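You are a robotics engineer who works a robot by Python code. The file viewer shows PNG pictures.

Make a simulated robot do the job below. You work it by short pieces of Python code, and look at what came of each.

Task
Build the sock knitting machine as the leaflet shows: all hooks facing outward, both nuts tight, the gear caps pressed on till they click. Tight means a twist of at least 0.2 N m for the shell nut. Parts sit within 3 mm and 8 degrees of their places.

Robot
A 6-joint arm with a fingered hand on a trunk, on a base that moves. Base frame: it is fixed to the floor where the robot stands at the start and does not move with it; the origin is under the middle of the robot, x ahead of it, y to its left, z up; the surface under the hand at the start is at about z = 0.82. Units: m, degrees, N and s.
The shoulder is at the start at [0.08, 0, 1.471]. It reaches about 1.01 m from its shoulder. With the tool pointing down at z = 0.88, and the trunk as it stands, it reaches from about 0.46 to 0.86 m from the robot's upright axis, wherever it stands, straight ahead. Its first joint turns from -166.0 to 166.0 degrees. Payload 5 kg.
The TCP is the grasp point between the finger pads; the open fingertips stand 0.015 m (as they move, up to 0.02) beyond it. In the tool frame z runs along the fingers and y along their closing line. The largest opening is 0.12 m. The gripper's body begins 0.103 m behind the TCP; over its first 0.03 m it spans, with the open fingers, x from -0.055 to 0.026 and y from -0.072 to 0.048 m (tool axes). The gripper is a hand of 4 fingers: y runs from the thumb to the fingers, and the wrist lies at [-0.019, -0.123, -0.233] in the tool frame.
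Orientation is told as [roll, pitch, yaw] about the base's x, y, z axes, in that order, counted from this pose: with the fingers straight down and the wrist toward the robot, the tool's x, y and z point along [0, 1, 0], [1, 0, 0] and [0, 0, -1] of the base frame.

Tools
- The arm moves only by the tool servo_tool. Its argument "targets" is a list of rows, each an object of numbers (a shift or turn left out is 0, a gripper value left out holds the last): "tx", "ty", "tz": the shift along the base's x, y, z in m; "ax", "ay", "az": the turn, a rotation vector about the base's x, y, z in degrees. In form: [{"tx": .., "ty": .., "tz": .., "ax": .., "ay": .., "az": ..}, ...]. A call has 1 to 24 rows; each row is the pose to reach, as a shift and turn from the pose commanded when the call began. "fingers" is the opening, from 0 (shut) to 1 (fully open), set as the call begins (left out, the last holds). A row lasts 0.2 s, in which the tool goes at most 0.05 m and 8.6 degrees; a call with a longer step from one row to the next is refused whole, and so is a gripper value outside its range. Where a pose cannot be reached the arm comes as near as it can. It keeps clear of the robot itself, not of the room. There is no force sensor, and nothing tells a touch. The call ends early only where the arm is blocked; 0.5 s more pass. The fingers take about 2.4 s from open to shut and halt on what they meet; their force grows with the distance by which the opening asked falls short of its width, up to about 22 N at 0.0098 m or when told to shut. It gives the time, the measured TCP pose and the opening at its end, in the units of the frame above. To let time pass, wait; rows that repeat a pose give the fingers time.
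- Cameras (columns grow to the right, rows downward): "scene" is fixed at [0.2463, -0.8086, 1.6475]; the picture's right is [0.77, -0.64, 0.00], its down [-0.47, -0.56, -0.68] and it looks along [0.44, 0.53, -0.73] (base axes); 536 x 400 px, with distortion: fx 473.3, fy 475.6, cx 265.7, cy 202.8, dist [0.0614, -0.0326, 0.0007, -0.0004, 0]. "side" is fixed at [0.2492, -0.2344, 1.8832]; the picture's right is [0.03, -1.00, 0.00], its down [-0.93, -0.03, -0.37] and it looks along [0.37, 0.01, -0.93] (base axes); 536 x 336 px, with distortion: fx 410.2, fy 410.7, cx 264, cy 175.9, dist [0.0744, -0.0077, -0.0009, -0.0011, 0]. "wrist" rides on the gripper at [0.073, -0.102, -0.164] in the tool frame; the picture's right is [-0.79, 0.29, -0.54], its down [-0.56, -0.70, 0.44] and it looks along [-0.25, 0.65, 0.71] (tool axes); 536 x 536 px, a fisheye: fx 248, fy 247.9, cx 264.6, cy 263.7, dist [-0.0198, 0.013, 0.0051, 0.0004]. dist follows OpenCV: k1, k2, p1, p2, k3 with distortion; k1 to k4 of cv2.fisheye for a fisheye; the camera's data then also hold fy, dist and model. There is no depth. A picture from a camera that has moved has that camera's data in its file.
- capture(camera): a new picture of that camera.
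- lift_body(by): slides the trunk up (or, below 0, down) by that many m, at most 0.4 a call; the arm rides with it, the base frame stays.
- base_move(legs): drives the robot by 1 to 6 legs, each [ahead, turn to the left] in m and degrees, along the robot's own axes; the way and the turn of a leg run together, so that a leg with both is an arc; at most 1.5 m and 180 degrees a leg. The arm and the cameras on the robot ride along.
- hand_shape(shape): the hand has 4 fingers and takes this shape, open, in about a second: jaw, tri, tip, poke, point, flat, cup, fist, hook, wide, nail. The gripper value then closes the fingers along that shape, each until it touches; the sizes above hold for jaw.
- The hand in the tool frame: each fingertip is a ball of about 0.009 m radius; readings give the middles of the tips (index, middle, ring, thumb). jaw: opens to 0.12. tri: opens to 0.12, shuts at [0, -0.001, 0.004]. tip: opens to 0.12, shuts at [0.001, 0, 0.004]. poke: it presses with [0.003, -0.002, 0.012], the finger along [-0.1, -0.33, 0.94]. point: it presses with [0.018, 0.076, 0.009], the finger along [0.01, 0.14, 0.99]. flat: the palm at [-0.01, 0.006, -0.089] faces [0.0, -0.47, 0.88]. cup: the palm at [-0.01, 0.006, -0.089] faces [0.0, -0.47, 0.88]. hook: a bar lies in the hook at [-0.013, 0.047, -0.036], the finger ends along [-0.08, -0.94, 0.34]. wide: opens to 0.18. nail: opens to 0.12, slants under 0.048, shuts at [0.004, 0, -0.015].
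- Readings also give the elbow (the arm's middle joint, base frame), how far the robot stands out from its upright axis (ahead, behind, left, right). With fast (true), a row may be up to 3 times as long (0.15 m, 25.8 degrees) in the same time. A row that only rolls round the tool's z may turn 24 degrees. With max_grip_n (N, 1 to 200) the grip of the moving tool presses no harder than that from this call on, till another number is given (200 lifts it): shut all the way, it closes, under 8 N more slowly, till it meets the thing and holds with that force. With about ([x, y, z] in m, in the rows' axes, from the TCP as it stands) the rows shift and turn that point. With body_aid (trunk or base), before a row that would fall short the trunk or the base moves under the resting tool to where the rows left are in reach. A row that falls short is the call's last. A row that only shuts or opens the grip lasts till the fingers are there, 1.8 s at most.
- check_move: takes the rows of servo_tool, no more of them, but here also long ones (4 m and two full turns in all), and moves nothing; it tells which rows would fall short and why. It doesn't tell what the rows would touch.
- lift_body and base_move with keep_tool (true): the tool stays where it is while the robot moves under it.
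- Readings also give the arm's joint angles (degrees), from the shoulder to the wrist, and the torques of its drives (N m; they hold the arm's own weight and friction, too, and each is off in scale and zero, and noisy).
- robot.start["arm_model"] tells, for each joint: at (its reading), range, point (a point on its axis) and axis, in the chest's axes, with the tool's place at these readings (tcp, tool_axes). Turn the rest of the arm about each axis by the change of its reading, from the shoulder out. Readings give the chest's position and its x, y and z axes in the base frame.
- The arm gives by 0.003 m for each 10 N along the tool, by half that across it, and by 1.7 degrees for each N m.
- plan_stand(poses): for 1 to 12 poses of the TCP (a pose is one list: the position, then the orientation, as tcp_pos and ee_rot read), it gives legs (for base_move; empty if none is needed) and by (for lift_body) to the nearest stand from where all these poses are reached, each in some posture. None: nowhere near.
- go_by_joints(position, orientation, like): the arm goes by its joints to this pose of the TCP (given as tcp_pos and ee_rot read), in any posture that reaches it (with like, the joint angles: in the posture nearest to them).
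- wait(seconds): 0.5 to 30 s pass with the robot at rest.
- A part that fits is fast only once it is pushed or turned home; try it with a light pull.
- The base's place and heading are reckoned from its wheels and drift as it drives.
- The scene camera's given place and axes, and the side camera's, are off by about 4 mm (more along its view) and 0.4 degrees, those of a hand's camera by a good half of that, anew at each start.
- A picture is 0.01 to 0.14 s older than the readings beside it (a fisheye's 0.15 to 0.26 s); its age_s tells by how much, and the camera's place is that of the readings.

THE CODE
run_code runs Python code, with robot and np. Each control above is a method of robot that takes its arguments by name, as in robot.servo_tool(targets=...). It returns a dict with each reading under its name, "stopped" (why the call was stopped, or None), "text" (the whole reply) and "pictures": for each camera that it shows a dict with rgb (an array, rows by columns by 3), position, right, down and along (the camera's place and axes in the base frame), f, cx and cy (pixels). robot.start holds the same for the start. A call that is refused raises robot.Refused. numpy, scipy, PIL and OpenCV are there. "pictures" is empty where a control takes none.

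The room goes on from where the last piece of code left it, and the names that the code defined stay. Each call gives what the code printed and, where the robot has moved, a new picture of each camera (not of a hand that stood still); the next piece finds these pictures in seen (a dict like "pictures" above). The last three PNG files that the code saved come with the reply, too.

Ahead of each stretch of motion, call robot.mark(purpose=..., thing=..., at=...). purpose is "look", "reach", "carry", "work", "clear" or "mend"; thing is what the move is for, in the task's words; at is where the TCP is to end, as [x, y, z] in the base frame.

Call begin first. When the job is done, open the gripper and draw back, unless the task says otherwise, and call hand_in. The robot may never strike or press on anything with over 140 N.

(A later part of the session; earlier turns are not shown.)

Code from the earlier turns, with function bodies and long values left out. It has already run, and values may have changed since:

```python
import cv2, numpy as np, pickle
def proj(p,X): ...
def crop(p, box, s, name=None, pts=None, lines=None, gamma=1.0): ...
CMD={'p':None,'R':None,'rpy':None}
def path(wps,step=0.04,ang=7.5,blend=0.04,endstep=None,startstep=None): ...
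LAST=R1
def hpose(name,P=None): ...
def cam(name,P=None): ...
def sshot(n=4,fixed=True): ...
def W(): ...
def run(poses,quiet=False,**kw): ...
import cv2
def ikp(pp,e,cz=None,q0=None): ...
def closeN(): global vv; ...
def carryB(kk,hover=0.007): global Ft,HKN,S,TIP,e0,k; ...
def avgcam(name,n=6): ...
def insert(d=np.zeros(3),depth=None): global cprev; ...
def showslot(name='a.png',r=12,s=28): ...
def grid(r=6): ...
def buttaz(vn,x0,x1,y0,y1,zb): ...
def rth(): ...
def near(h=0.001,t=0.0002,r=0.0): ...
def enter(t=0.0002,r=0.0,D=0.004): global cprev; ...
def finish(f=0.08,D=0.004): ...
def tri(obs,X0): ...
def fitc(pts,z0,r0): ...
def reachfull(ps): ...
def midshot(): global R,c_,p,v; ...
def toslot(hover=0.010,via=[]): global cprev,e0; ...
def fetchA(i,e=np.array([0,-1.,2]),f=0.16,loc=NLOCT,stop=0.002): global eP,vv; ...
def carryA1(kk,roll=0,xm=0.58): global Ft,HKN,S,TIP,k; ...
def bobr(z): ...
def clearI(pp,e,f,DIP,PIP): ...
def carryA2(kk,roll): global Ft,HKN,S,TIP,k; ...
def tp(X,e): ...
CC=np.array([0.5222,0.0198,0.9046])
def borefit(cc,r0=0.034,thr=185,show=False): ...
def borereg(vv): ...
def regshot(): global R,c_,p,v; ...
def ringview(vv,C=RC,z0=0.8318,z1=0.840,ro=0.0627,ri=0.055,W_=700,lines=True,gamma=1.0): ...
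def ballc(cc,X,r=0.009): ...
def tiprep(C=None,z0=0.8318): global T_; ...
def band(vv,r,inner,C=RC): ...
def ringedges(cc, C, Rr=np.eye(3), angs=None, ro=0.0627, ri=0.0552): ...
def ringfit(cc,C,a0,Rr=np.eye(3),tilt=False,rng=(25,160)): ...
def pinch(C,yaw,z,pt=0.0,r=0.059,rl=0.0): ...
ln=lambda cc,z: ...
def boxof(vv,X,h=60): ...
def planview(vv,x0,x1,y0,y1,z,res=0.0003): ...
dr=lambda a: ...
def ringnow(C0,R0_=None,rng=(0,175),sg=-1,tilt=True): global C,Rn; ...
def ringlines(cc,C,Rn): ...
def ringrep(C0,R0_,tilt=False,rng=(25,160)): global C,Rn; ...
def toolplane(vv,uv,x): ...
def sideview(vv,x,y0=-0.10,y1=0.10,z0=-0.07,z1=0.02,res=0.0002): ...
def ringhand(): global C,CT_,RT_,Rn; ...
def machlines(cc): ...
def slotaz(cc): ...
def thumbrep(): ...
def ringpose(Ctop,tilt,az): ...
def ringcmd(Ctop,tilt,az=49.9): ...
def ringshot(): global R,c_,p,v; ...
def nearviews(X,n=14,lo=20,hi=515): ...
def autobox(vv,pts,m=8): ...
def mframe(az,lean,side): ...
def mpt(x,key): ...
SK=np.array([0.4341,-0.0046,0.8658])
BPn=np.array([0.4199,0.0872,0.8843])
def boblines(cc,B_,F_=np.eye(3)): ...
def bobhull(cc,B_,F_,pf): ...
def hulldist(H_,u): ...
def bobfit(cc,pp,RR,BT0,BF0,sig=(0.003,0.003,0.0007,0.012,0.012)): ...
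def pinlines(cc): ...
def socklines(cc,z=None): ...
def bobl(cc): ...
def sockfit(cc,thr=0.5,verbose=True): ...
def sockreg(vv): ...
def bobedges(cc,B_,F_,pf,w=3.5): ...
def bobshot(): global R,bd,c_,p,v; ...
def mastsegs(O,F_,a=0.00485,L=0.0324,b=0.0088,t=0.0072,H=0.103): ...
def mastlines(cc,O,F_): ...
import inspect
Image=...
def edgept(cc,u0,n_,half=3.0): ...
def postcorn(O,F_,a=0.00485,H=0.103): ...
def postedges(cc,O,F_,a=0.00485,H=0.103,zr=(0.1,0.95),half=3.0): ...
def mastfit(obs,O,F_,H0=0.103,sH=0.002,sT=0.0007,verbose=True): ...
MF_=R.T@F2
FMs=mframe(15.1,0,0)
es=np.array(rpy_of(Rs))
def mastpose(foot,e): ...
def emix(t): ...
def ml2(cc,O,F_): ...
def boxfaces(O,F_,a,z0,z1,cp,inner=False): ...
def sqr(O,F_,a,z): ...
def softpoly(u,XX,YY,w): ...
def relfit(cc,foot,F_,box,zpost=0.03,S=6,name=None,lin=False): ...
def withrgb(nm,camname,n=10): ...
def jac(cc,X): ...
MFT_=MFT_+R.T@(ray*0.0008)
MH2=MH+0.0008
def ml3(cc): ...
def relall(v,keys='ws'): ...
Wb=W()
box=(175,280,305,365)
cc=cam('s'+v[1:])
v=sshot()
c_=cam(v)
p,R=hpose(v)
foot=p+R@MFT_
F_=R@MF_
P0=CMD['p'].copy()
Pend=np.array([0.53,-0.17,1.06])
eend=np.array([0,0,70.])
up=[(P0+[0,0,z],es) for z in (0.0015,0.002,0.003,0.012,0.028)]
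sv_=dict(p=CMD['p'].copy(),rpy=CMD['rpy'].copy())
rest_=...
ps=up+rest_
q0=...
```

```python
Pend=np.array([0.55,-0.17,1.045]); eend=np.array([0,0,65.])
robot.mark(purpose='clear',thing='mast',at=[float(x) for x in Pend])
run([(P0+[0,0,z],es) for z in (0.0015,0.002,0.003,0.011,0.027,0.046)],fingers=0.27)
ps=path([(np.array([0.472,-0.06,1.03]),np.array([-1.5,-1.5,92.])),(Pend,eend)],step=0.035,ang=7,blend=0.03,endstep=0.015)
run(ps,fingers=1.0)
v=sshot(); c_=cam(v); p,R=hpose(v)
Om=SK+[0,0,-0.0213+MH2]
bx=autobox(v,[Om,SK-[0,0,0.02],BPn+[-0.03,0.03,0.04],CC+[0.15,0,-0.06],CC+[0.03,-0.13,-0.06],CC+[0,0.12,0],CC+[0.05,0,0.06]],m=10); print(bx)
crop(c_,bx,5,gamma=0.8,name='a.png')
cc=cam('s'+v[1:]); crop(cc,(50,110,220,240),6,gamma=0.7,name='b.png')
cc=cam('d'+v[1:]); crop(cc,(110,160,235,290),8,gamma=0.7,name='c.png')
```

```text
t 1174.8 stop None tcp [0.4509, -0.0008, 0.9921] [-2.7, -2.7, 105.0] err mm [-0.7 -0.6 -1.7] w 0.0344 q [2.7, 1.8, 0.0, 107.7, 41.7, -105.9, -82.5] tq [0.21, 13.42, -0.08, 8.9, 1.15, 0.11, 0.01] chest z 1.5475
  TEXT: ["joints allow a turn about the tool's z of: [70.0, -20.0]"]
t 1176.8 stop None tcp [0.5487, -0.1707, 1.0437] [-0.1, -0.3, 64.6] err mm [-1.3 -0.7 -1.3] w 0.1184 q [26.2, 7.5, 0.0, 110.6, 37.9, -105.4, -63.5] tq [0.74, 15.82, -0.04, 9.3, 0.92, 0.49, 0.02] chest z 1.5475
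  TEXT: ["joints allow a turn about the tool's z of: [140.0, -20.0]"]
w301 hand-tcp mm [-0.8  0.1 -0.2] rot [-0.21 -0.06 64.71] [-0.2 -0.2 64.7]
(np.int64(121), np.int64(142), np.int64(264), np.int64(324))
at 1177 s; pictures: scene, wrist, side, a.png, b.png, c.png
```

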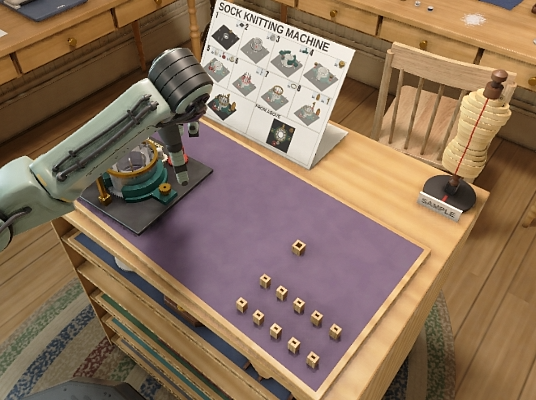

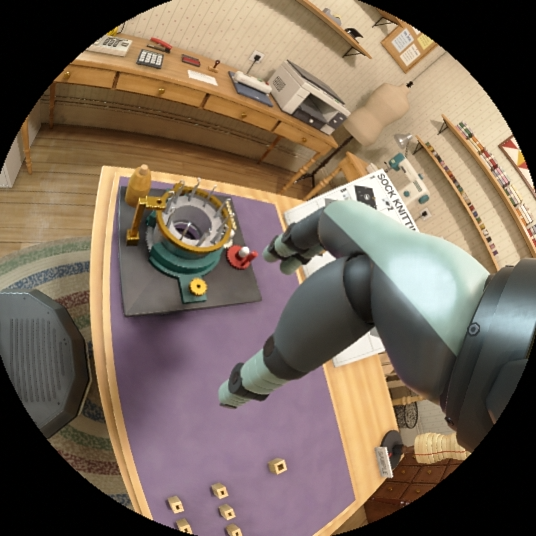

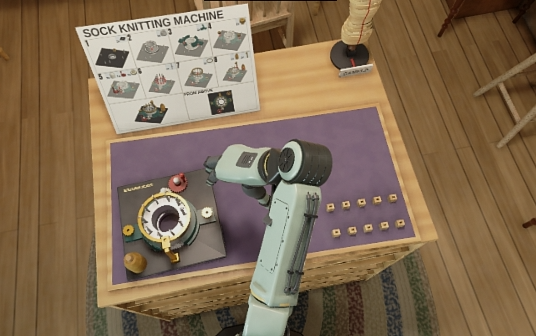

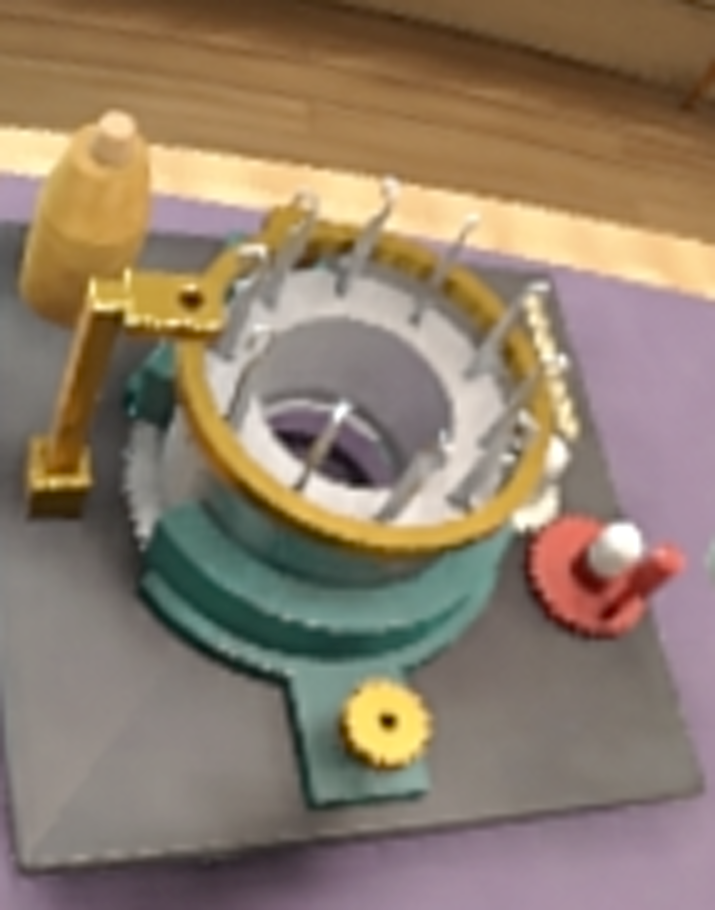

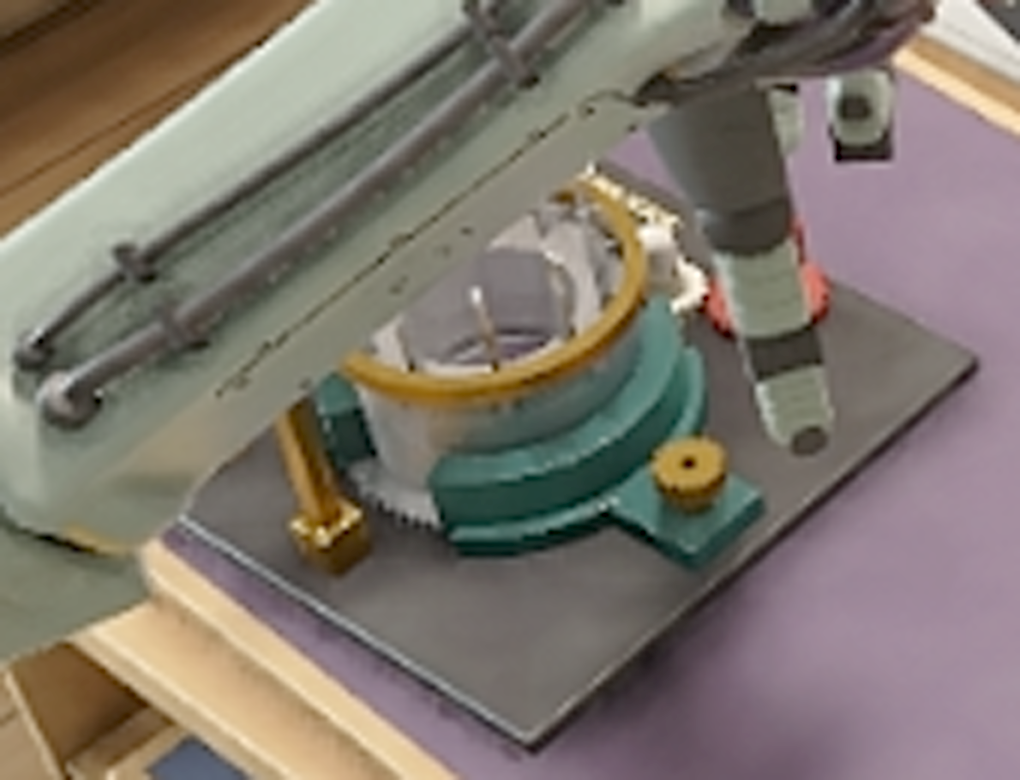

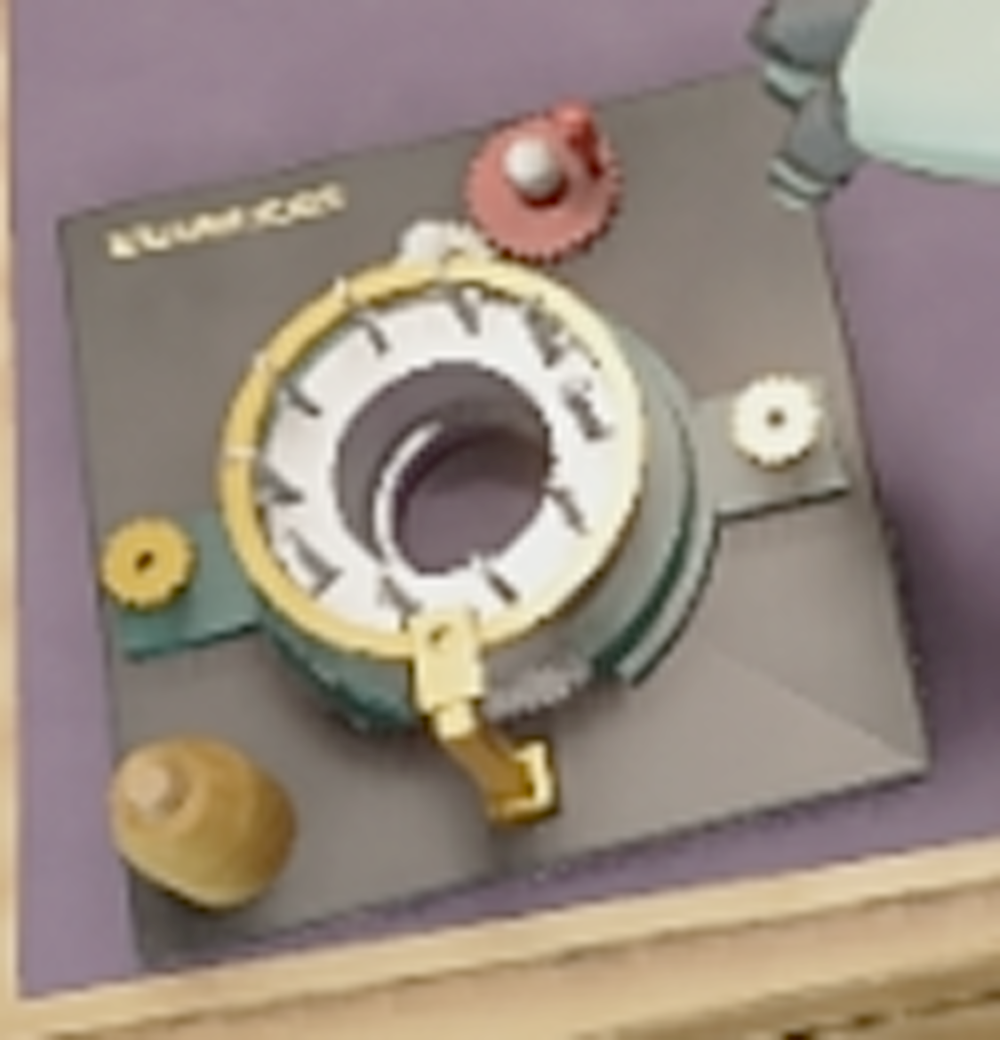

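```python
cw=withrgb(v,'wrist',6); cw['rgb']=cw['rgb'].astype(np.uint8)
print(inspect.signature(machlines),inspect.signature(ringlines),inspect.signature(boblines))
ls=[proj(cw,l) for l in mastsegs(Om,FMs,a=0.00475,H=MH2)]+socklines(cw)
try: ls+=machlines(cw)
except Exception as ex: print('mach',ex)
box=(120,155,262,300)
crop(cw,box,8,gamma=0.8,name='a.png')
crop(cw,box,8,gamma=0.8,lines=ls,name='b.png')
cd_=withrgb('d'+v[1:],'side',10); cd_['rgb']=cd_['rgb'].astype(np.uint8)
crop(cd_,(70,0,265,140),6,name='c.png')
```

```text
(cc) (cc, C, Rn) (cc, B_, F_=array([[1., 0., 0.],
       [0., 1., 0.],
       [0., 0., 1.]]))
at 1177 s; pictures: a.png, b.png, c.png
```

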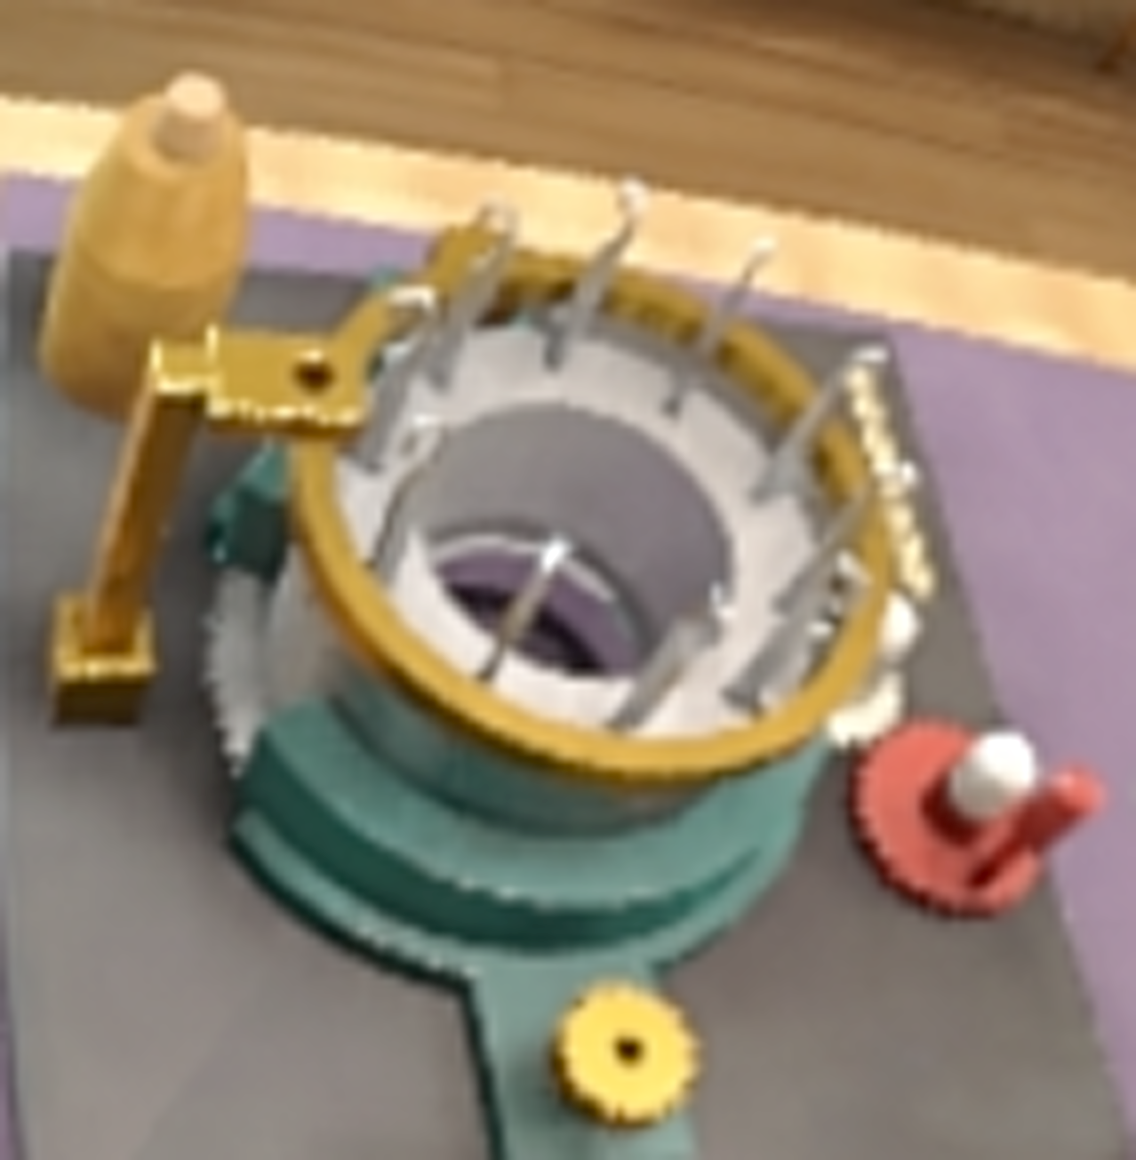

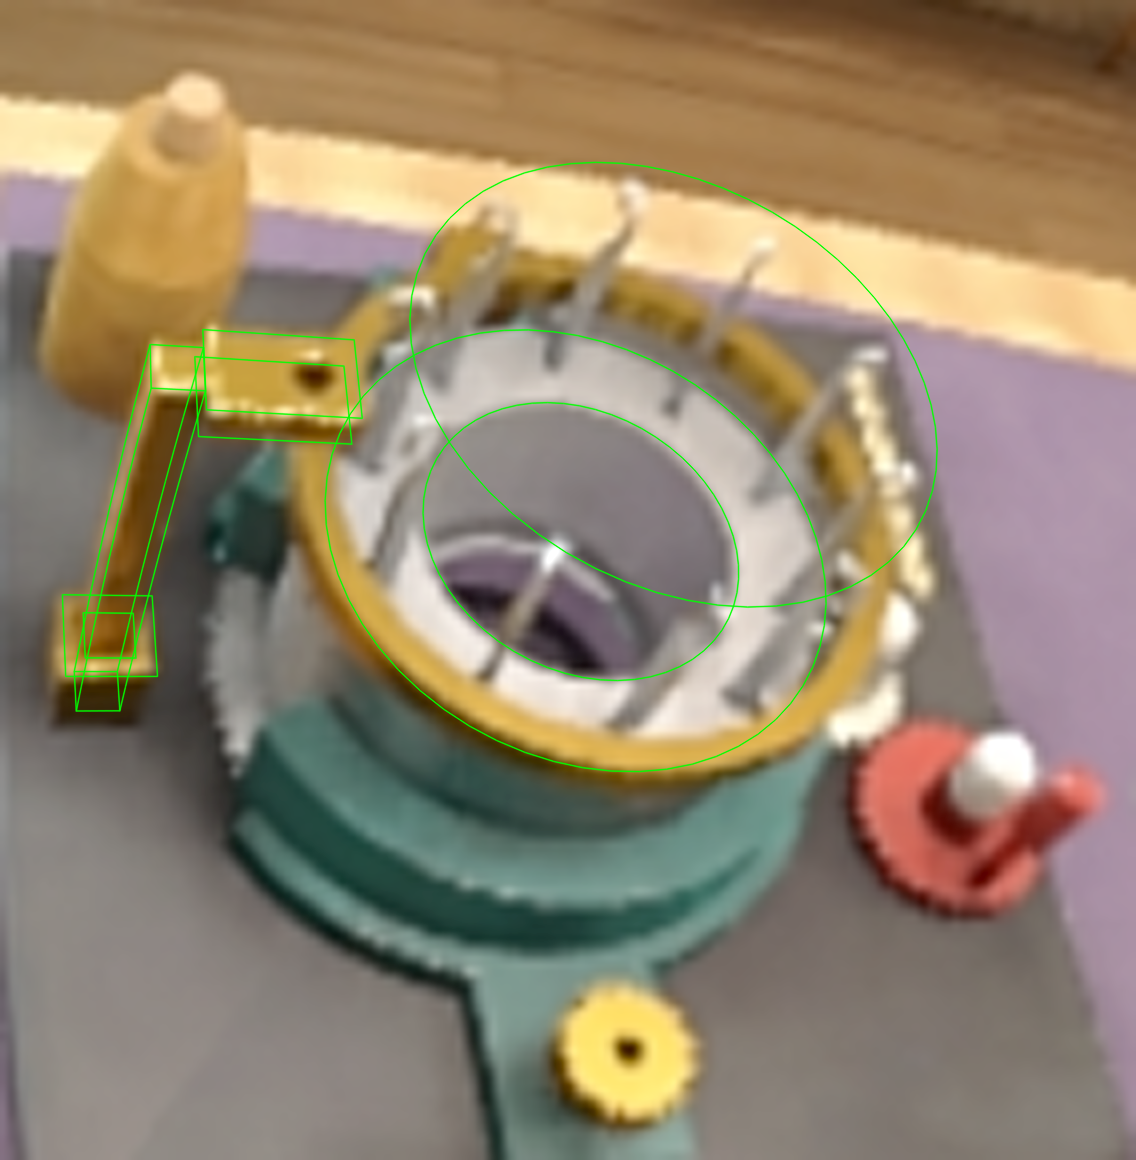

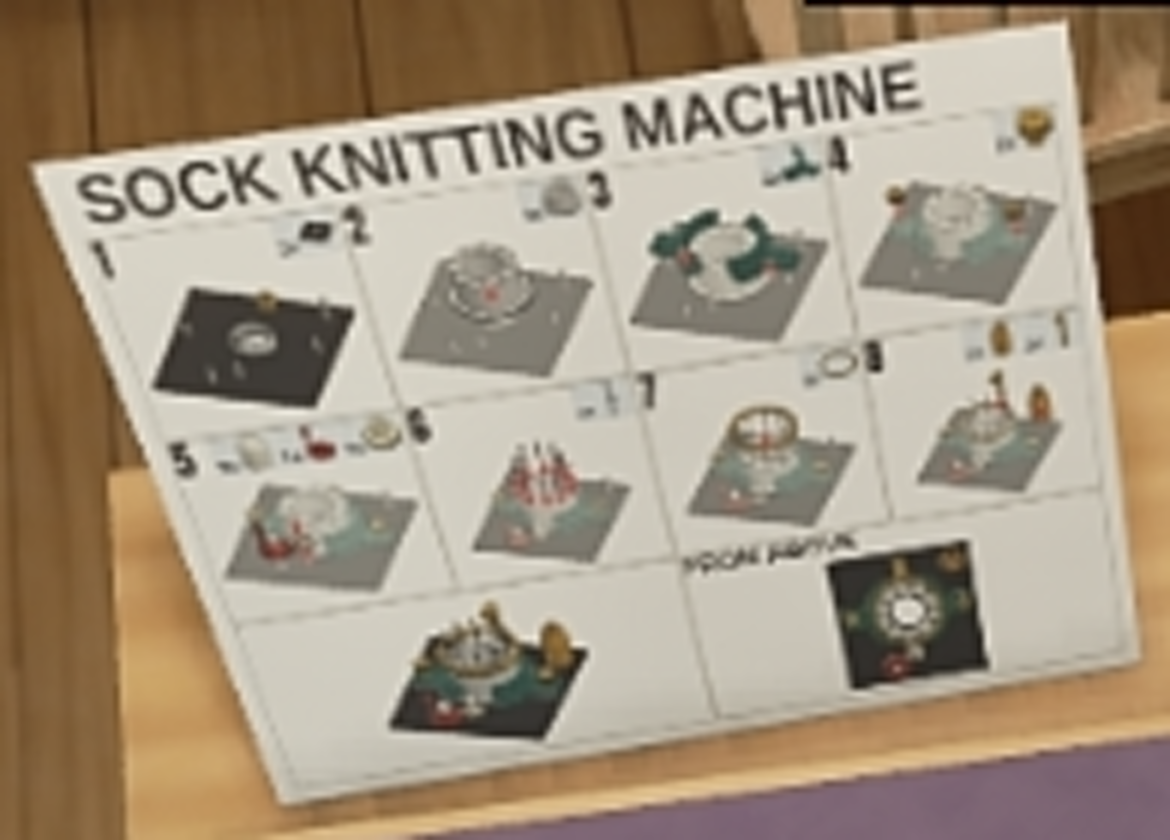

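```python
for nm,fn in (('scene','a.png'),('side','b.png')):
    a=robot.start['pictures'][nm]['rgb']; b=robot.capture(camera=nm)['pictures'][nm]['rgb']
    Image.fromarray(cv2.resize(np.hstack([a,b]),None,fx=1.6,fy=1.6,interpolation=cv2.INTER_CUBIC)).save(fn)
```

```text
at 1177 s; pictures: a.png, b.png
```

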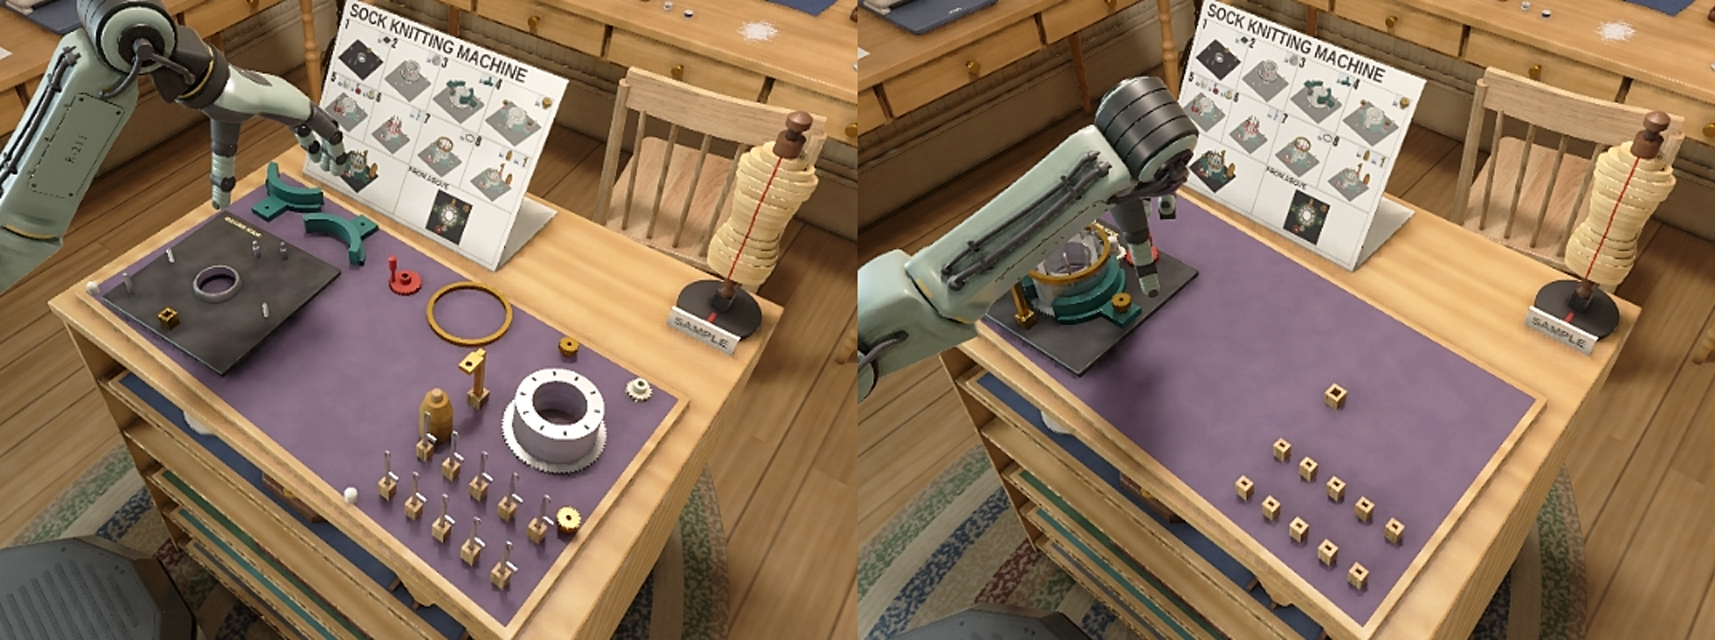

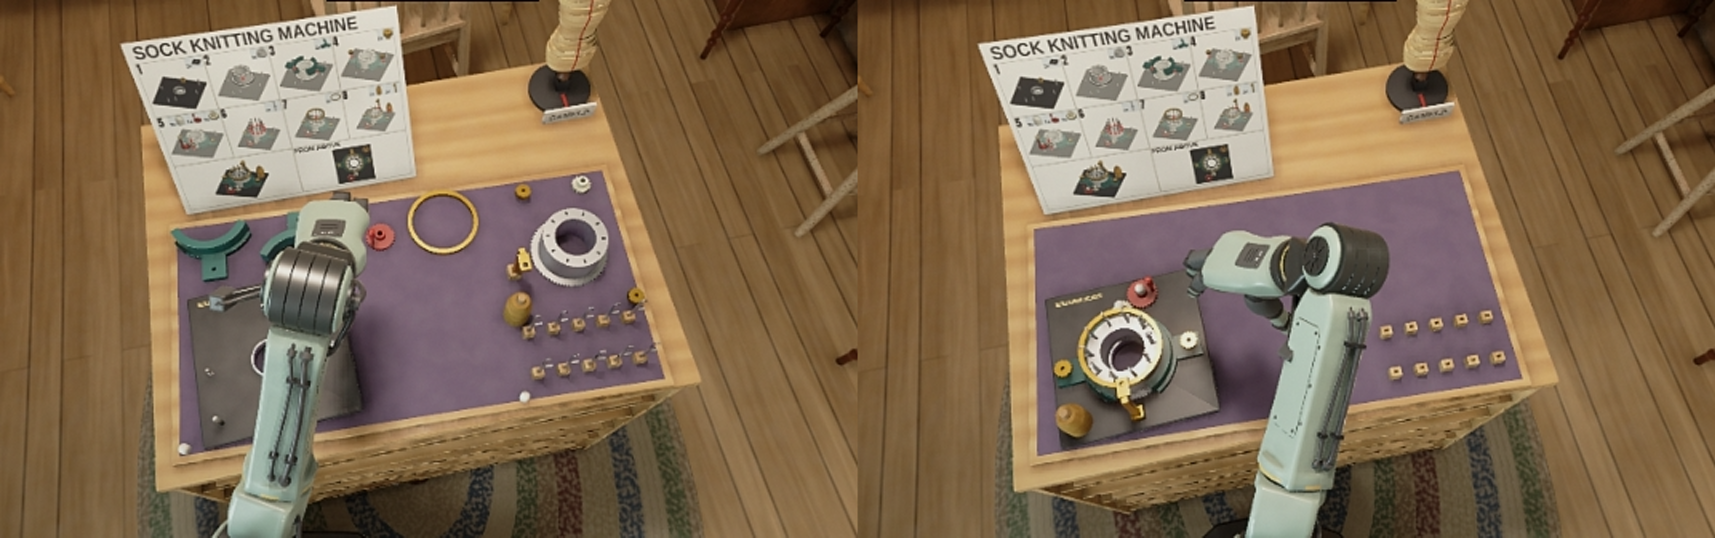

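Request:
hand_in()

```text
Handed in.
```

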